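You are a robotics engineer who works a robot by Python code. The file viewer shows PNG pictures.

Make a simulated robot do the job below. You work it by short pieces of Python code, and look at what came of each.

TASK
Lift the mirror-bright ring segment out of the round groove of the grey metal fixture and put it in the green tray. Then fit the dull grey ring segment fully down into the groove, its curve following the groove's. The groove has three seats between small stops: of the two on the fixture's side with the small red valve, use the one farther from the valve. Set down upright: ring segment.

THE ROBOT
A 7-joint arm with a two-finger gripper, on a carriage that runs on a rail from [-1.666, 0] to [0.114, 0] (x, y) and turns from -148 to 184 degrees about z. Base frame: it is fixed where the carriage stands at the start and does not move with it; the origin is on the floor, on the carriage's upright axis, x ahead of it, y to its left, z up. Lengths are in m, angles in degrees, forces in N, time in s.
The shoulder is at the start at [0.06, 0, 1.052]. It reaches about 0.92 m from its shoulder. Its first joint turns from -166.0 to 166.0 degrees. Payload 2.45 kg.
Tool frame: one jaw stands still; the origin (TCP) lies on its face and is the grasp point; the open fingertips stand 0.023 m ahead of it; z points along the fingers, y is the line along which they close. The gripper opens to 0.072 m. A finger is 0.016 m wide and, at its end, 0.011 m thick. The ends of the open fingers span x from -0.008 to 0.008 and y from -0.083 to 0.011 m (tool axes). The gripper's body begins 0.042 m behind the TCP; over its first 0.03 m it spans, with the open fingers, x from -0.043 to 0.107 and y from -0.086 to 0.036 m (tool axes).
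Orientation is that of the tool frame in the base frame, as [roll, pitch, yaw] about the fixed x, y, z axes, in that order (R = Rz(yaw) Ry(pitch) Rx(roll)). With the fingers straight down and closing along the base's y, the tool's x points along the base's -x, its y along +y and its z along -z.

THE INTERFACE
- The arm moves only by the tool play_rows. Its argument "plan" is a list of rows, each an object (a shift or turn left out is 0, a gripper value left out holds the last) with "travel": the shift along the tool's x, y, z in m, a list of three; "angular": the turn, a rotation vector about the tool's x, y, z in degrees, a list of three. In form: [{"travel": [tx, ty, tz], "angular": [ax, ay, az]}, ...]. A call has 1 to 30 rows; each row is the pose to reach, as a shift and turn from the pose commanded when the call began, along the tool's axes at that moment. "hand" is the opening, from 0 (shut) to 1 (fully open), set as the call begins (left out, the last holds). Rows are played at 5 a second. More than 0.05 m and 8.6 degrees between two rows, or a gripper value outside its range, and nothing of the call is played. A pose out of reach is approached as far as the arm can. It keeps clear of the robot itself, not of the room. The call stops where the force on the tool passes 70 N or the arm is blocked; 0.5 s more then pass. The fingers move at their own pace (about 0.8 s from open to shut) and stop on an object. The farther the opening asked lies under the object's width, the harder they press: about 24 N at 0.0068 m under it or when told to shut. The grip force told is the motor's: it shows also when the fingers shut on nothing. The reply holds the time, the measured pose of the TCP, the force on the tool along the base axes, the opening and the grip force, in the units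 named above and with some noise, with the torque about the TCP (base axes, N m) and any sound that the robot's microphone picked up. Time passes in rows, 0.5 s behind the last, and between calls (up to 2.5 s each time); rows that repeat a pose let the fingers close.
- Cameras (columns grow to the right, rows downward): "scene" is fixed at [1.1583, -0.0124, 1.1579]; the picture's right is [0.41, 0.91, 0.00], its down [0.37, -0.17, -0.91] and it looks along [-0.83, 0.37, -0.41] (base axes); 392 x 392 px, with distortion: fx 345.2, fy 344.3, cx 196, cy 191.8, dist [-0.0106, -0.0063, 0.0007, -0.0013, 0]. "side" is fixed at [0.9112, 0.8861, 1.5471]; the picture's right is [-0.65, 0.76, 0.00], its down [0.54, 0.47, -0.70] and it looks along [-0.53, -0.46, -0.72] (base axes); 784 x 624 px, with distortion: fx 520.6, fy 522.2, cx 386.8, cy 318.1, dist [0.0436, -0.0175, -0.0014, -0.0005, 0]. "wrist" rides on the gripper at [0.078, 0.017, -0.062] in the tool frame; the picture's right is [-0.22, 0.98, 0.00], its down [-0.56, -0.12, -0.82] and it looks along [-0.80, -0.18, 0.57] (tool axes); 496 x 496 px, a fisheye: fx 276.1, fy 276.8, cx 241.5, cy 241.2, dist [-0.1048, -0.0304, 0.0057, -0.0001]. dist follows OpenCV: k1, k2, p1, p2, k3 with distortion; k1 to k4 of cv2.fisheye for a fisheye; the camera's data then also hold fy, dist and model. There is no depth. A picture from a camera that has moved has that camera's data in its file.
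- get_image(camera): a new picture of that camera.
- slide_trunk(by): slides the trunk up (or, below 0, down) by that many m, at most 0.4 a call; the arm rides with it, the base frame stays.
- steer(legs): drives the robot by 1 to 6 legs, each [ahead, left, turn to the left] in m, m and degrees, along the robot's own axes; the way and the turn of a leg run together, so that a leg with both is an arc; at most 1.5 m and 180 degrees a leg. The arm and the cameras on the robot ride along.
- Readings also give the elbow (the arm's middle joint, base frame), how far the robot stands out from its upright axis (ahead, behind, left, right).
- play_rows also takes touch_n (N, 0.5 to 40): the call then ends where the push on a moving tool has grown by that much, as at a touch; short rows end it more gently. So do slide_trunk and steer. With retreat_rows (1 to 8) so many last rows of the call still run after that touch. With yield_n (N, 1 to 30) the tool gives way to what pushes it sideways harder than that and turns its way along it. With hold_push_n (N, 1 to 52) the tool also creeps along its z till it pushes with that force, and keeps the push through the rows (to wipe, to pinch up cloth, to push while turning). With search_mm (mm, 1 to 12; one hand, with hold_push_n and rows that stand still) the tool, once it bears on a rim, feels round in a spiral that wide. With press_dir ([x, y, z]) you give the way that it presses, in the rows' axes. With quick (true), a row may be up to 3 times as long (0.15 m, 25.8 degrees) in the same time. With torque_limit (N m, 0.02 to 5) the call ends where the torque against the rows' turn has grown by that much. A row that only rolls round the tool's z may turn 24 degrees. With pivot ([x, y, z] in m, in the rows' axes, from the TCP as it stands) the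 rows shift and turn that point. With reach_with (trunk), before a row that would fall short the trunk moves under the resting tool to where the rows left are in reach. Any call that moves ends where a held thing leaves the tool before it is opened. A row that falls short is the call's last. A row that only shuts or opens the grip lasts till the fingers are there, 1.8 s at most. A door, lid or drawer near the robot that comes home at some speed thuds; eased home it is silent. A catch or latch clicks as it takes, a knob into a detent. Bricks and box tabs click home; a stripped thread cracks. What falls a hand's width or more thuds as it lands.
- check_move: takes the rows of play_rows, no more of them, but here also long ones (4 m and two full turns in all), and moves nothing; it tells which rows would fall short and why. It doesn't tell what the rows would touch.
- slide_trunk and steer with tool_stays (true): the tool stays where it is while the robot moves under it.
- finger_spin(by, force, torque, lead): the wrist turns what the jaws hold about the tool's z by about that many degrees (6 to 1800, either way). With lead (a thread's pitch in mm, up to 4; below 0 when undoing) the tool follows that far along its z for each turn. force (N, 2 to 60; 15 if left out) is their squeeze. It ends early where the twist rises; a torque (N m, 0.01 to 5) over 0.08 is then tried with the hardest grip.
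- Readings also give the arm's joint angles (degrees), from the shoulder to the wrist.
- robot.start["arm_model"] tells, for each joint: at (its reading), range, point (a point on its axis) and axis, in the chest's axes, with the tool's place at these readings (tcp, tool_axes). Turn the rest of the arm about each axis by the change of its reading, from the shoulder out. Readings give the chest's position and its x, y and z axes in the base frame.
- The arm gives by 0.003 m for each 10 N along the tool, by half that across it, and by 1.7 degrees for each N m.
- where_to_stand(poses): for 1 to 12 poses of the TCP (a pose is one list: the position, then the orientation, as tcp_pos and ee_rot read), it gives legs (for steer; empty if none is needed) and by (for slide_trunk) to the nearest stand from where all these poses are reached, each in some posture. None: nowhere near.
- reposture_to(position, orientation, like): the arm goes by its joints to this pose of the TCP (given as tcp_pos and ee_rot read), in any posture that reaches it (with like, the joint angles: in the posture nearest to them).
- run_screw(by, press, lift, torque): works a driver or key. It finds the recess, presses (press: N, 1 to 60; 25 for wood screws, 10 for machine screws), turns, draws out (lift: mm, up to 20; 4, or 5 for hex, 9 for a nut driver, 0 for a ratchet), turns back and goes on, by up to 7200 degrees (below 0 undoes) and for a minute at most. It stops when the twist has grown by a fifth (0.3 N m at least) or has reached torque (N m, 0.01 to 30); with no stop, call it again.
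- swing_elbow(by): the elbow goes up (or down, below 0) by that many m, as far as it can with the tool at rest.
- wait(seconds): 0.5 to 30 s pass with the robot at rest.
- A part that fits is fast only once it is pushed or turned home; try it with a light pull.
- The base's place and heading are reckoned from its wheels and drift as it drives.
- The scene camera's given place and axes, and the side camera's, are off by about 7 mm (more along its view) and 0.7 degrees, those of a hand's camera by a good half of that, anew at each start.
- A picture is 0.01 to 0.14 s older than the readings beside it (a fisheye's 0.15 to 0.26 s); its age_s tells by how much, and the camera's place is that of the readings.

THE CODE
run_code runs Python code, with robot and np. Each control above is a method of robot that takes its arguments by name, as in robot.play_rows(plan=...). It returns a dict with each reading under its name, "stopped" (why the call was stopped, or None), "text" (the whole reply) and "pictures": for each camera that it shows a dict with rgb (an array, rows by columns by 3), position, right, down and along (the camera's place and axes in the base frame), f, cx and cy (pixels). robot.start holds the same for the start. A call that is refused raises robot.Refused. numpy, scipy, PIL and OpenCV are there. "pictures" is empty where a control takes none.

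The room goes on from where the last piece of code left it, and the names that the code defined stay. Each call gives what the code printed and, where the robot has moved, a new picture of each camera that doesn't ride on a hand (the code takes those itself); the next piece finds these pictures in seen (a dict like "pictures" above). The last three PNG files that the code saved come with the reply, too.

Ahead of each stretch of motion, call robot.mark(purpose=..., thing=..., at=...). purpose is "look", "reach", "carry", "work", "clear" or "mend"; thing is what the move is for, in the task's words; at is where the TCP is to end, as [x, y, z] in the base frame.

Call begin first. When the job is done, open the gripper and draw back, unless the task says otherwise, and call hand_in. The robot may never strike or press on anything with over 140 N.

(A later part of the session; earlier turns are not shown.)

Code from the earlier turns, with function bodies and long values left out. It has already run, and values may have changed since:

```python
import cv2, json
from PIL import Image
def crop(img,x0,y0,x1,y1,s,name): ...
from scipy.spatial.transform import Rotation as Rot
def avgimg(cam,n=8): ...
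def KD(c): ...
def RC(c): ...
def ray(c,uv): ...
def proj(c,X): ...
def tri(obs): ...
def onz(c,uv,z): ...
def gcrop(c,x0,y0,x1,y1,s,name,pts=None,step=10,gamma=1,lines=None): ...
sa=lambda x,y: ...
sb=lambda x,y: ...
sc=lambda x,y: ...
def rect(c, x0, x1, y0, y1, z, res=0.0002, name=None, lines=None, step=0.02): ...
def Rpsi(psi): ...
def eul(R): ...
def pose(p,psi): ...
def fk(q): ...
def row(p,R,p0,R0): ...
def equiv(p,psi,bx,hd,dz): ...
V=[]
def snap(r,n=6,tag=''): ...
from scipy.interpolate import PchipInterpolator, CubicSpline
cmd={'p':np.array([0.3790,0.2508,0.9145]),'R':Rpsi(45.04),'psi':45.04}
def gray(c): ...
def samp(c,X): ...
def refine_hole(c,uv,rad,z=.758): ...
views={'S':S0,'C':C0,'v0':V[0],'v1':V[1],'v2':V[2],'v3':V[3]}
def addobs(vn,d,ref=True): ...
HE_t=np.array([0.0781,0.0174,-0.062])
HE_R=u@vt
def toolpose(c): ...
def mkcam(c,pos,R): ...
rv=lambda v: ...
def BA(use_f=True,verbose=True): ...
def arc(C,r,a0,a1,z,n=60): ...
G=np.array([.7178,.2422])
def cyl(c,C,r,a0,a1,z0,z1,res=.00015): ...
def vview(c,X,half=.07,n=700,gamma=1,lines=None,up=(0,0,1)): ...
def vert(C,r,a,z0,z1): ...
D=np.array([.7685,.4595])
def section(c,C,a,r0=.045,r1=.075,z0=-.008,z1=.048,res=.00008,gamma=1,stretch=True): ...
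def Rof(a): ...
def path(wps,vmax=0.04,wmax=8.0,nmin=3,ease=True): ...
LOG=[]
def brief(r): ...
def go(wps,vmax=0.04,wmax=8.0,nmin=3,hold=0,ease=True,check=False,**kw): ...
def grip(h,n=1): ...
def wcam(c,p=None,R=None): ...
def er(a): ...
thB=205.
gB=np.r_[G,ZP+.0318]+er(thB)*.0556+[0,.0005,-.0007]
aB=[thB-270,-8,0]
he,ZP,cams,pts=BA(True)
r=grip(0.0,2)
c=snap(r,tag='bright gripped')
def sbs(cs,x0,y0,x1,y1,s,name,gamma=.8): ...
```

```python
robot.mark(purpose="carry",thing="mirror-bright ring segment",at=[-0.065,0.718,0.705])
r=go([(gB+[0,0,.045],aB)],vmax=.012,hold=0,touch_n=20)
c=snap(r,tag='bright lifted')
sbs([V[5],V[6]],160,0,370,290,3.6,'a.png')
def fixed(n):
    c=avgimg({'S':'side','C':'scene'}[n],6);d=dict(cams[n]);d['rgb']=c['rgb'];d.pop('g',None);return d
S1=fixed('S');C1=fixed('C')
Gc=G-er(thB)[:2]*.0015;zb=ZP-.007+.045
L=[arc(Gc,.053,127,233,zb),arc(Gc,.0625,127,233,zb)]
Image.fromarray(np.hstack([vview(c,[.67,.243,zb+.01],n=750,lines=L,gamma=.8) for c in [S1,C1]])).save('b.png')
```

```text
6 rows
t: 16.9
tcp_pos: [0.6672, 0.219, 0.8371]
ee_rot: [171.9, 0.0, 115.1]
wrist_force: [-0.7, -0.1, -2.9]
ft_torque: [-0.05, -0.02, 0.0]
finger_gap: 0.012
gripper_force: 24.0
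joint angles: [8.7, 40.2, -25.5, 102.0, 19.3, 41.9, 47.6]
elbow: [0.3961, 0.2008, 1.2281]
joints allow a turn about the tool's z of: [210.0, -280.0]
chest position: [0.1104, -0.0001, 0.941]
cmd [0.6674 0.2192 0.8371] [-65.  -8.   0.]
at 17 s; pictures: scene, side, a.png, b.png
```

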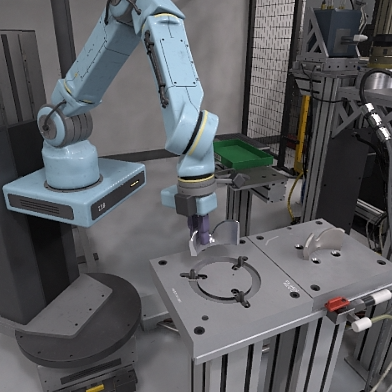

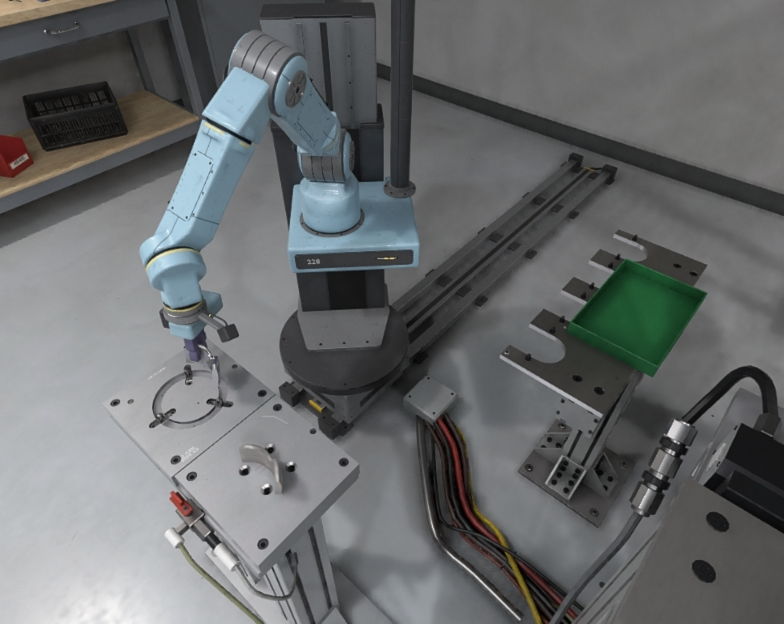

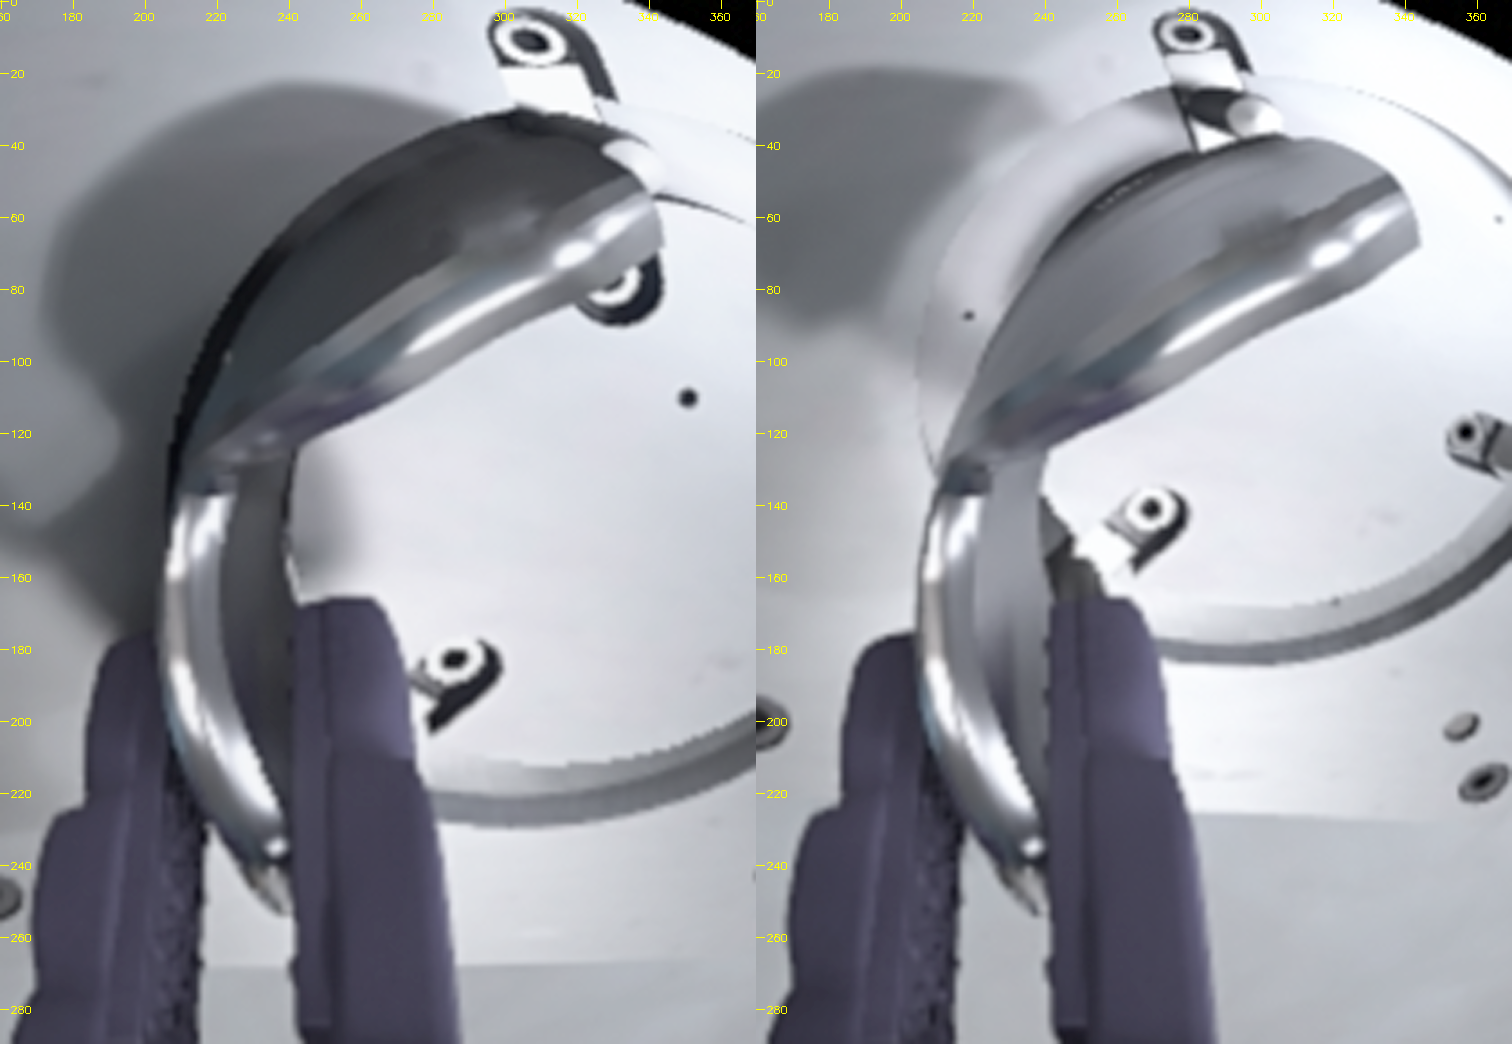

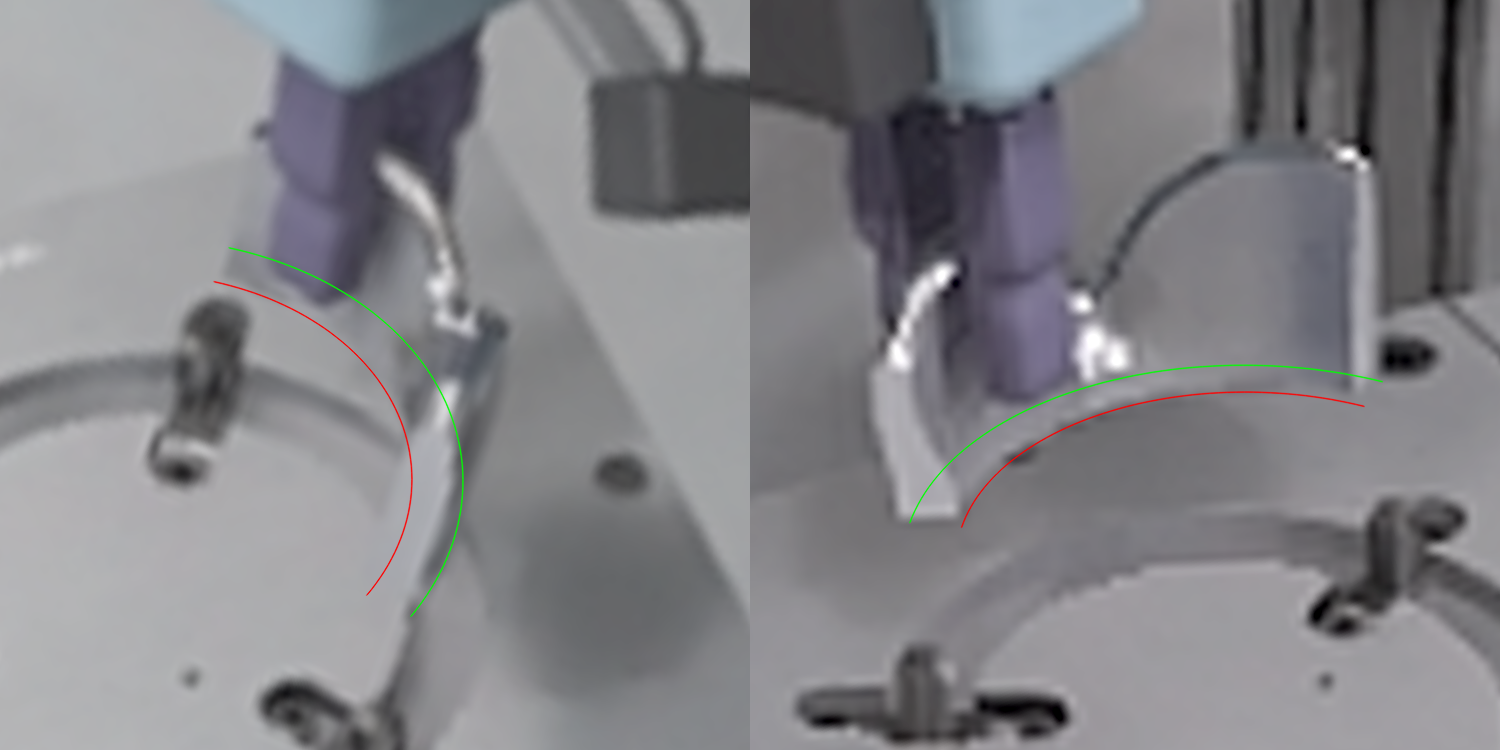

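```python
aT=[10,-8,0]
wps=[([.48,.43,.85],[-42,-8,0]),([.17,.66,.825],[-8,-8,0]),([-.07,.735,.772],aT),([-.085,.74,.722],aT)]
Pp=go(wps,vmax=.045,check=True);print(Pp.round(3)[-9:])
r=go(wps,vmax=.045)
c=snap(r,tag='over tray');gcrop(c,0,0,496,496,2,'a.png',step=50)
S1=fixed('S');C1=fixed('C')
Image.fromarray(np.hstack([vview(c,[-.11,.75,.69],half=.17,n=750,gamma=.8) for c in [S1,C1]])).save('b.png')
```

```text
27 every row is in reach
[[ 1.350e-01  6.740e-01  8.210e-01 -4.891e+00 -8.000e+00  0.000e+00]
 [ 9.300e-02  6.880e-01  8.160e-01 -1.252e+00 -8.000e+00  0.000e+00]
 [ 4.900e-02  7.020e-01  8.100e-01  2.380e+00 -8.000e+00  0.000e+00]
 [ 6.000e-03  7.140e-01  8.030e-01  5.656e+00 -8.000e+00  0.000e+00]
 [-3.000e-02  7.240e-01  7.930e-01  8.226e+00 -8.000e+00  0.000e+00]
 [-5.900e-02  7.320e-01  7.800e-01  9.742e+00 -8.000e+00  0.000e+00]
 [-7.600e-02  7.370e-01  7.610e-01  1.000e+01 -8.000e+00  0.000e+00]
 [-8.300e-02  7.390e-01  7.320e-01  1.000e+01 -8.000e+00  0.000e+00]
 [-8.500e-02  7.400e-01  7.220e-01  1.000e+01 -8.000e+00  0.000e+00]]
27 rows
t: 22.8
tcp_pos: [-0.0859, 0.741, 0.722]
ee_rot: [172.1, -0.1, -170.3]
wrist_force: [1.0, 0.5, -3.1]
ft_torque: [-0.04, -0.09, 0.01]
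finger_gap: 0.012
gripper_force: 23.7
joint angles: [-68.7, 76.1, -15.3, 39.8, -2.6, 67.6, 75.0]
elbow: [-0.0013, 0.4152, 1.0018]
joints allow a turn about the tool's z of: [110.0, -260.0]
chest position: [0.1103, 0.0001, 0.941]
cmd [-0.085  0.74   0.722] [10. -8.  0.]
at 23 s; pictures: scene, side, a.png, b.png
```

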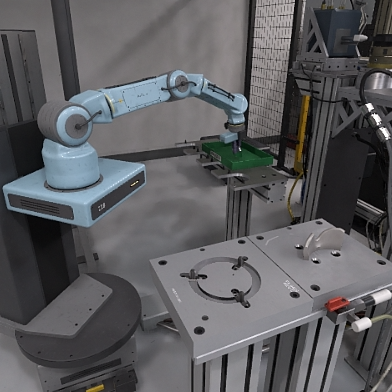

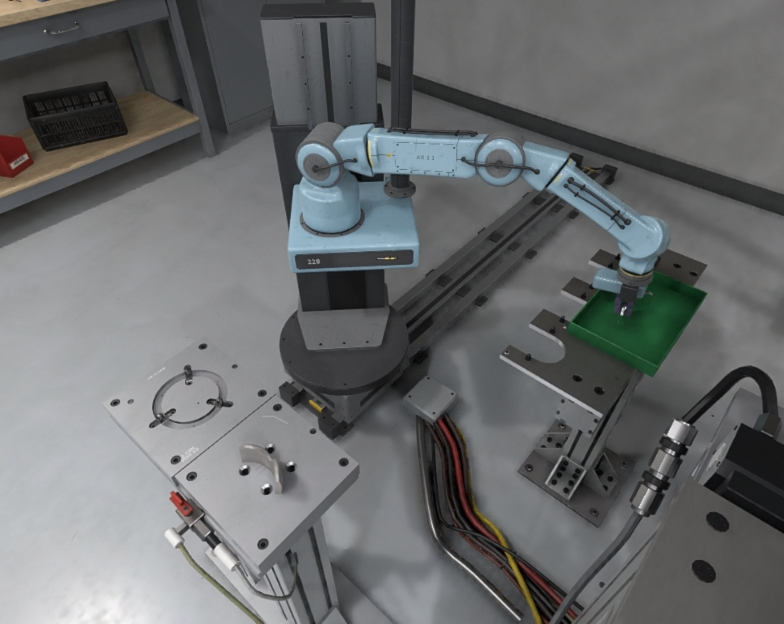

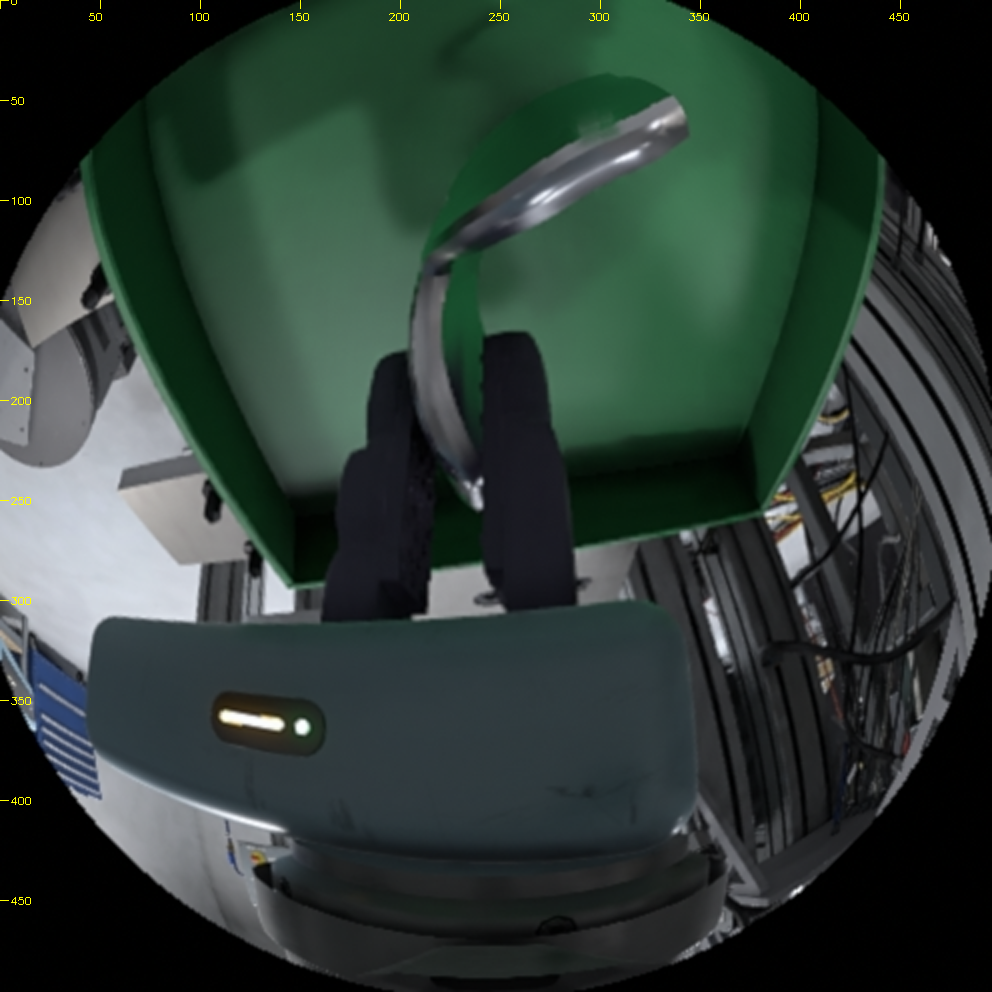

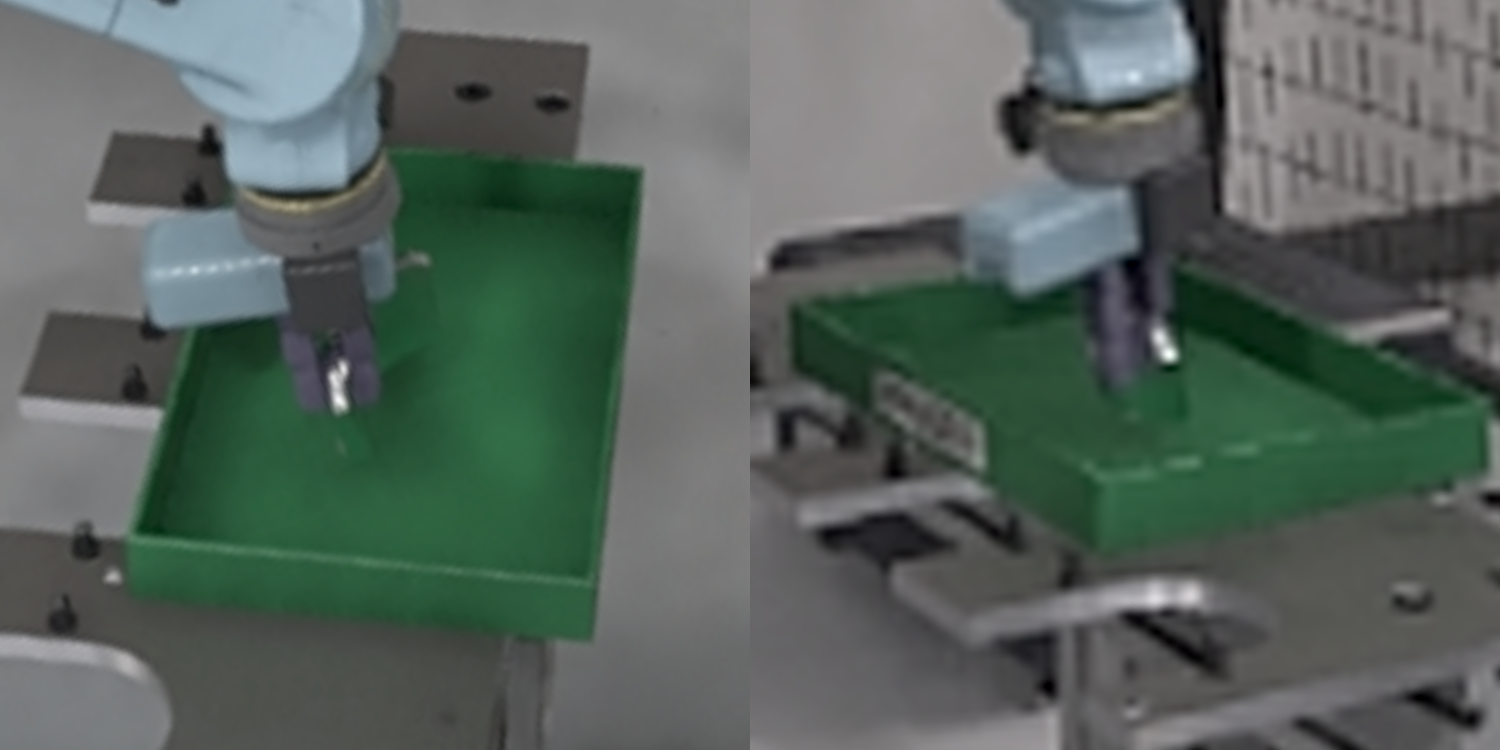

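```python
r=go([([-.085,.74,.696],aT)],vmax=.003,ease=False,touch_n=3.5)
c=snap(r,tag='tray touch')
sbs([V[7],V[8]],160,0,370,290,3.6,'a.png')
```

```text
9 rows
t: 25.0
tcp_pos: [-0.0844, 0.7402, 0.7049]
ee_rot: [172.1, -0.1, -170.3]
wrist_force: [-0.3, 0.0, -2.4]
ft_torque: [-0.02, -0.1, -0.01]
finger_gap: 0.012
gripper_force: 23.5
joint angles: [-68.6, 78.0, -15.2, 38.6, -2.3, 66.7, 75.5]
elbow: [0.0, 0.4157, 0.9885]
joints allow a turn about the tool's z of: [110.0, -260.0]
chest position: [0.1103, -0.0, 0.941]
stopped in row 8: the force on the tool changed by as much as was asked; the commanded pose now lies on the row's line, as far along as the tool got
STOPPED stopped in row 8: the force on the tool changed by as much as was asked; the commanded pose now lies on the row's line, as far along as the tool got
cmd [-0.0844  0.7402  0.7049] [10. -8.  0.]
at 25 s; pictures: scene, side, a.png
```

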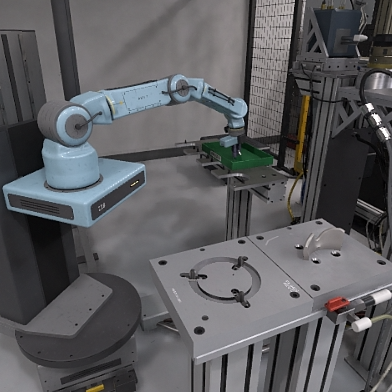

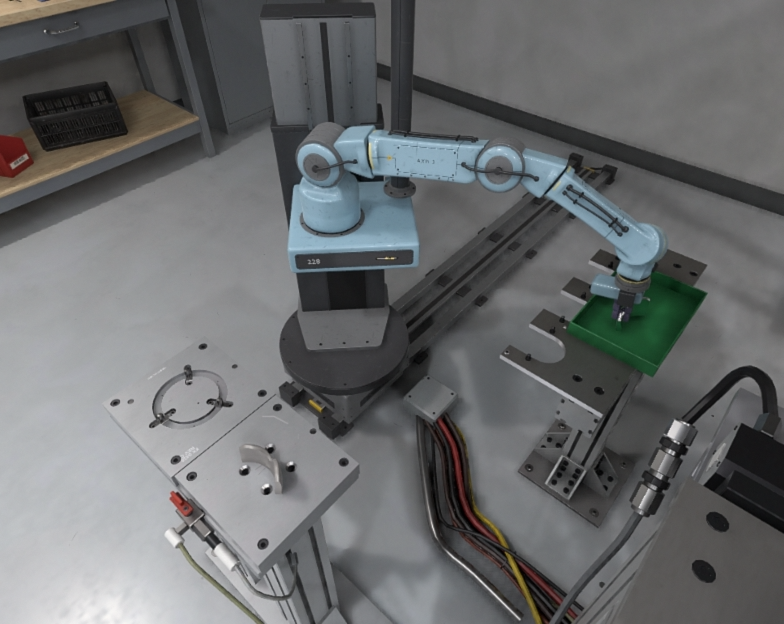

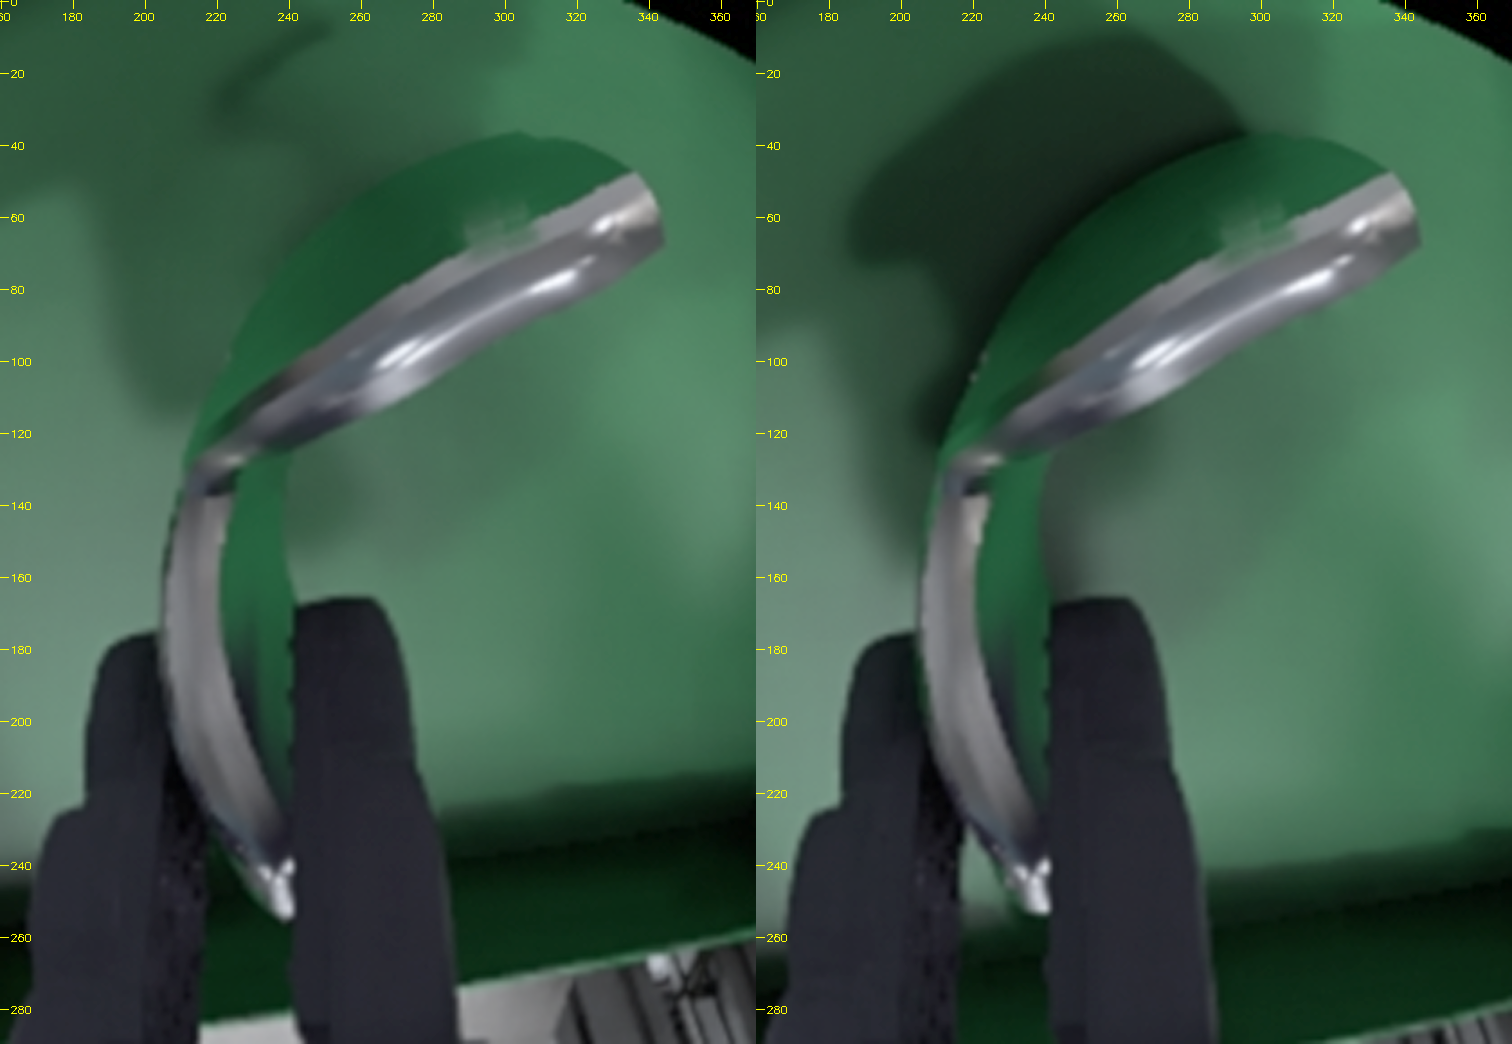

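```python
cmd['p']=np.array([-.085,.74,.7046])
robot.mark(purpose="clear",thing="mirror-bright ring segment",at=[-0.085,0.742,0.765])
r=grip(0.34,1)
c=snap(r,tag='tray open')
r=go([([-.0854,.742,.715],aT),([-.08,.74,.765],aT)],vmax=.025)
c=snap(r,tag='tray above')
sbs([V[-2],V[-1]],130,0,380,290,3,'a.png')
S1=fixed('S');C1=fixed('C')
Image.fromarray(np.hstack([vview(c,[-.11,.75,.69],half=.12,n=750,gamma=.8) for c in [S1,C1]])).save('b.png')
```

```text
t: 25.6
tcp_pos: [-0.0851, 0.7406, 0.7054]
ee_rot: [172.0, 0.0, -169.9]
wrist_force: [0.7, -0.7, 0.5]
mean force: [-0.07, -0.39, -0.62]
ft_torque: [-0.03, -0.01, 0.0]
finger_gap: 0.0239
gripper_force: 0.0
joint angles: [-68.6, 78.3, -15.2, 38.0, -2.5, 67.1, 75.2]
elbow: [0.0023, 0.4206, 0.9897]
joints allow a turn about the tool's z of: [110.0, -260.0]
chest position: [0.1104, -0.0001, 0.941]
4 rows
t: 26.9
tcp_pos: [-0.0809, 0.7391, 0.7645]
ee_rot: [172.0, 0.1, -169.9]
wrist_force: [0.0, 0.8, 0.2]
ft_torque: [0.02, 0.01, -0.05]
finger_gap: 0.0239
gripper_force: 0.0
joint angles: [-68.7, 72.0, -15.7, 41.4, -3.9, 70.7, 73.1]
elbow: [0.0049, 0.4124, 1.0285]
joints allow a turn about the tool's z of: [110.0, -260.0]
chest position: [0.1104, -0.0001, 0.941]
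cmd [-0.08   0.74   0.765] [10. -8.  0.]
at 27 s; pictures: scene, side, a.png, b.png
```

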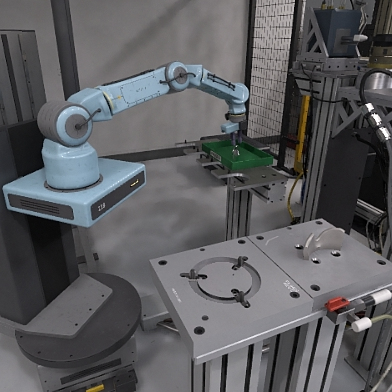

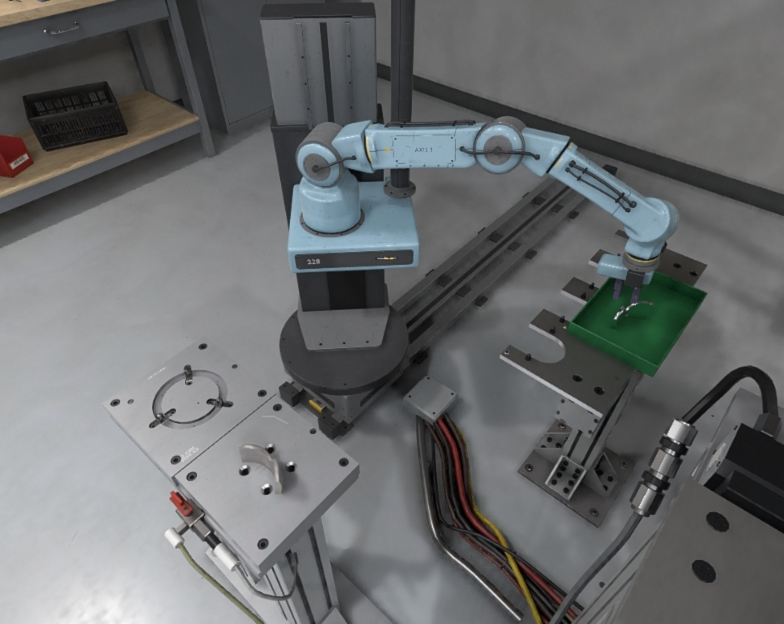

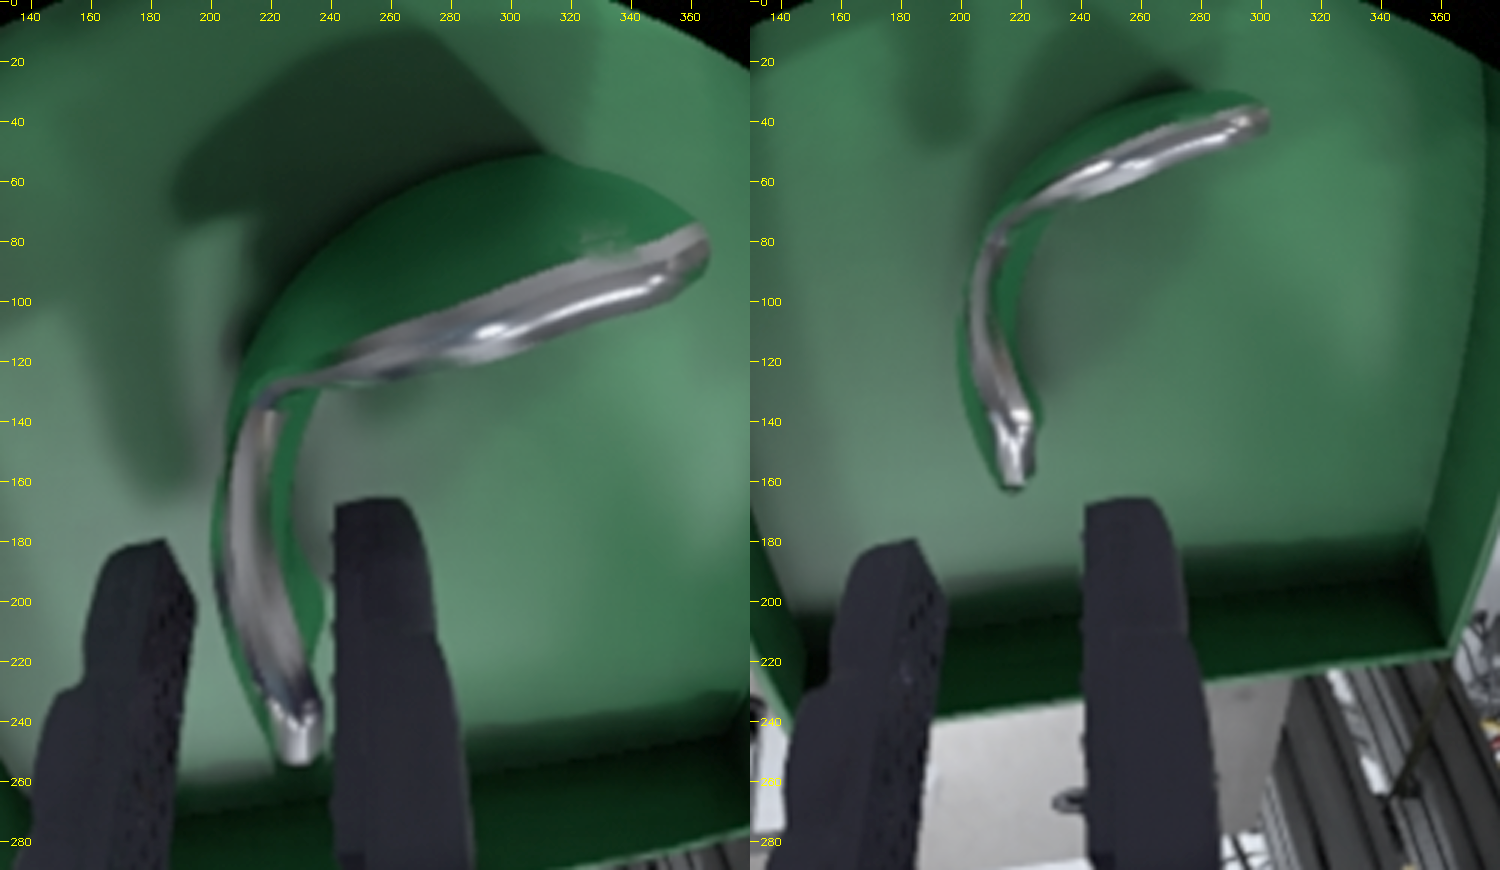

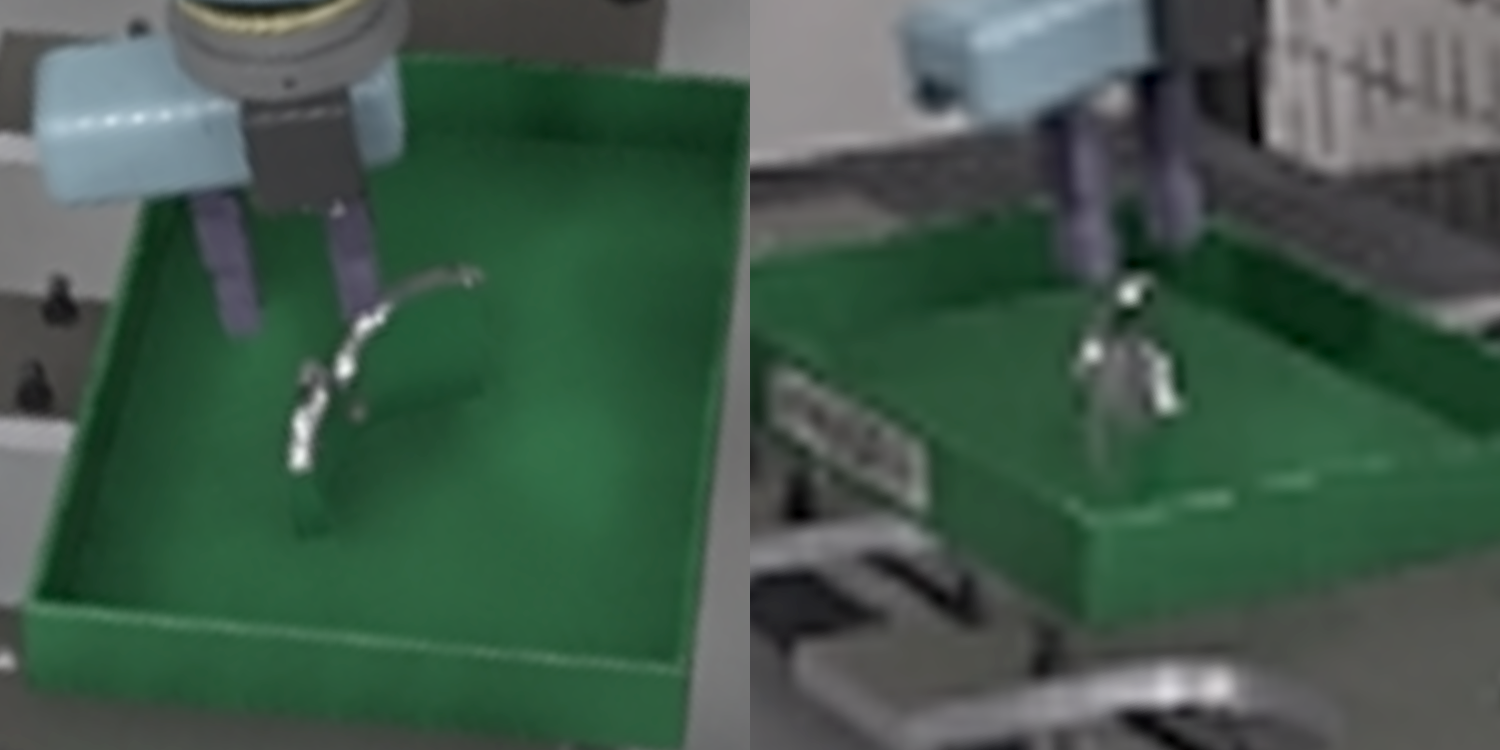

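```python
ca=wcam(V[9],np.array([-.085,.74,.7052]),Rof(aT));cb=wcam(V[10],np.array([-.08,.74,.7652]),Rof(aT))
for i in (7,8,9,10): p,R=toolpose(V[i]);print(p.round(4),eul(R).round(2))
for k,(a,b) in {'near top':((365.5,82),(303,39)),'near base out':((312,51),(279,29)),'far top':((230,254),(218,162)),'far base in':((237.5,196),(227,137)),'notch':((217,133),(212,78))}.items():
    X,e=tri([(ca,a),(cb,b)]);print(k,X.round(4),e)
Tc=np.array([-.085,.74])-er(280)[:2]*.0571
c8=wcam(V[8],np.array([-.085,.74,.7052]),Rof(aT))
L=[arc(Tc,.053,202,308,.666),arc(Tc,.0625,202,308,.666)]
Image.fromarray(np.hstack([rect(c,-.16,-.03,.70,.80,.666,.00025,lines=L) for c in (c8,ca,cb)])).save('a.png')
sbs([V[8],V[9],V[10]],0,0,496,320,1.2,'b.png')
```

```text
[-0.0852  0.7389  0.7217] [ 1.7214e+02 -4.0000e-02 -1.7029e+02]
[-0.0842  0.7398  0.7048] [ 1.7210e+02 -7.0000e-02 -1.7027e+02]
[-0.0857  0.7401  0.7052] [ 1.7203e+02  9.0000e-02 -1.6977e+02]
[-0.0799  0.7384  0.7655] [ 1.7200e+02  6.0000e-02 -1.6992e+02]
near top [-0.1424  0.7823  0.7027] [array([-0.1,  0.1]), array([ 0., -0.])]
near base out [-0.1433  0.7815  0.6582] [array([ 1.1, -1. ]), array([-0.8,  0.7])]
far top [-0.0669  0.7332  0.7074] [array([ 0.1, -0. ]), array([-0.1,  0. ])]
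far base in [-0.0542  0.7419  0.6593] [array([ 0.1, -0. ]), array([-0.1,  0. ])]
notch [-0.1134  0.7351  0.6852] [array([ 1.6, -0.2]), array([-1.1,  0.1])]
at 27 s; pictures: a.png, b.png
```

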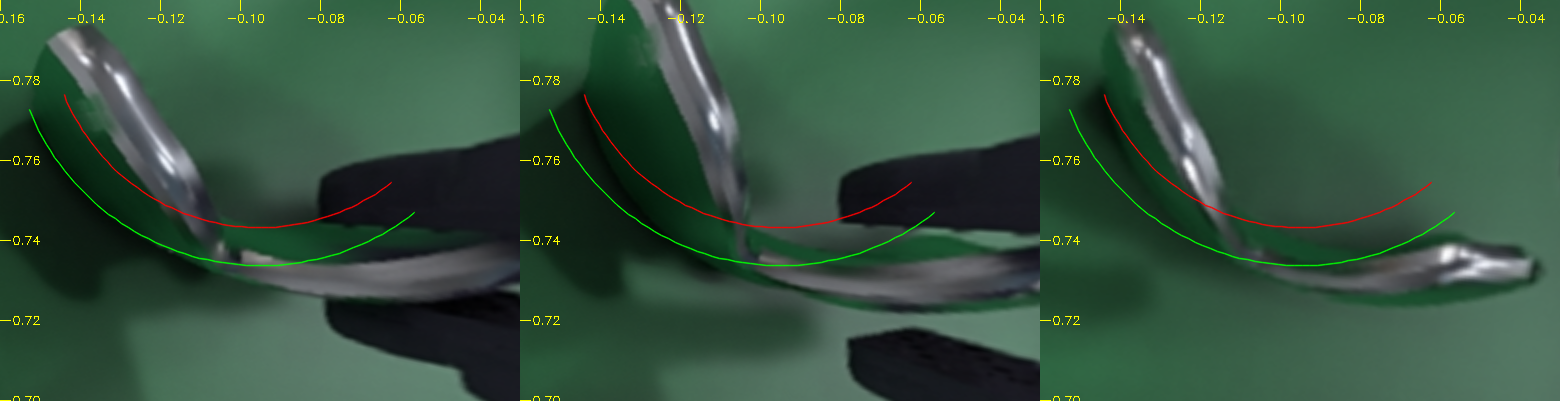

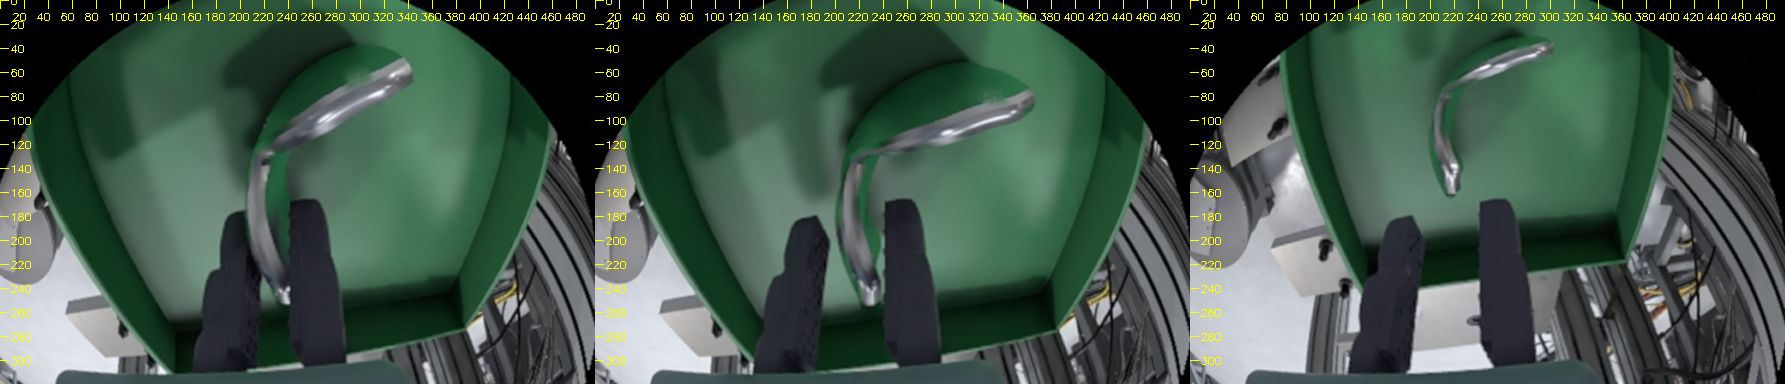

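```python
cn=avgimg('wrist',6)
print(np.abs(cn['rgb'].astype(float)-V[10]['rgb'])[20:170,190:310].mean())
sbs([V[7],V[9],V[10]],120,170,170,320,6,'/tmp/l.bmp',gamma=.5);sbs([V[7],V[9],V[10]],345,160,395,310,6,'/tmp/r.bmp',gamma=.5)
Image.fromarray(np.hstack([np.array(Image.open('/tmp/l.bmp')),np.array(Image.open('/tmp/r.bmp'))])).save('a.png')
gcrop(cn,180,10,320,180,7,'b.png',gamma=.7)
S1=fixed('S');C1=fixed('C')
Image.fromarray(np.hstack([vview(c,[-.10,.755,.685],half=.06,n=750,gamma=.6) for c in [S1,C1]])).save('c.png')
```

```text
1.7792407407407407
at 27 s; pictures: a.png, b.png, c.png
```

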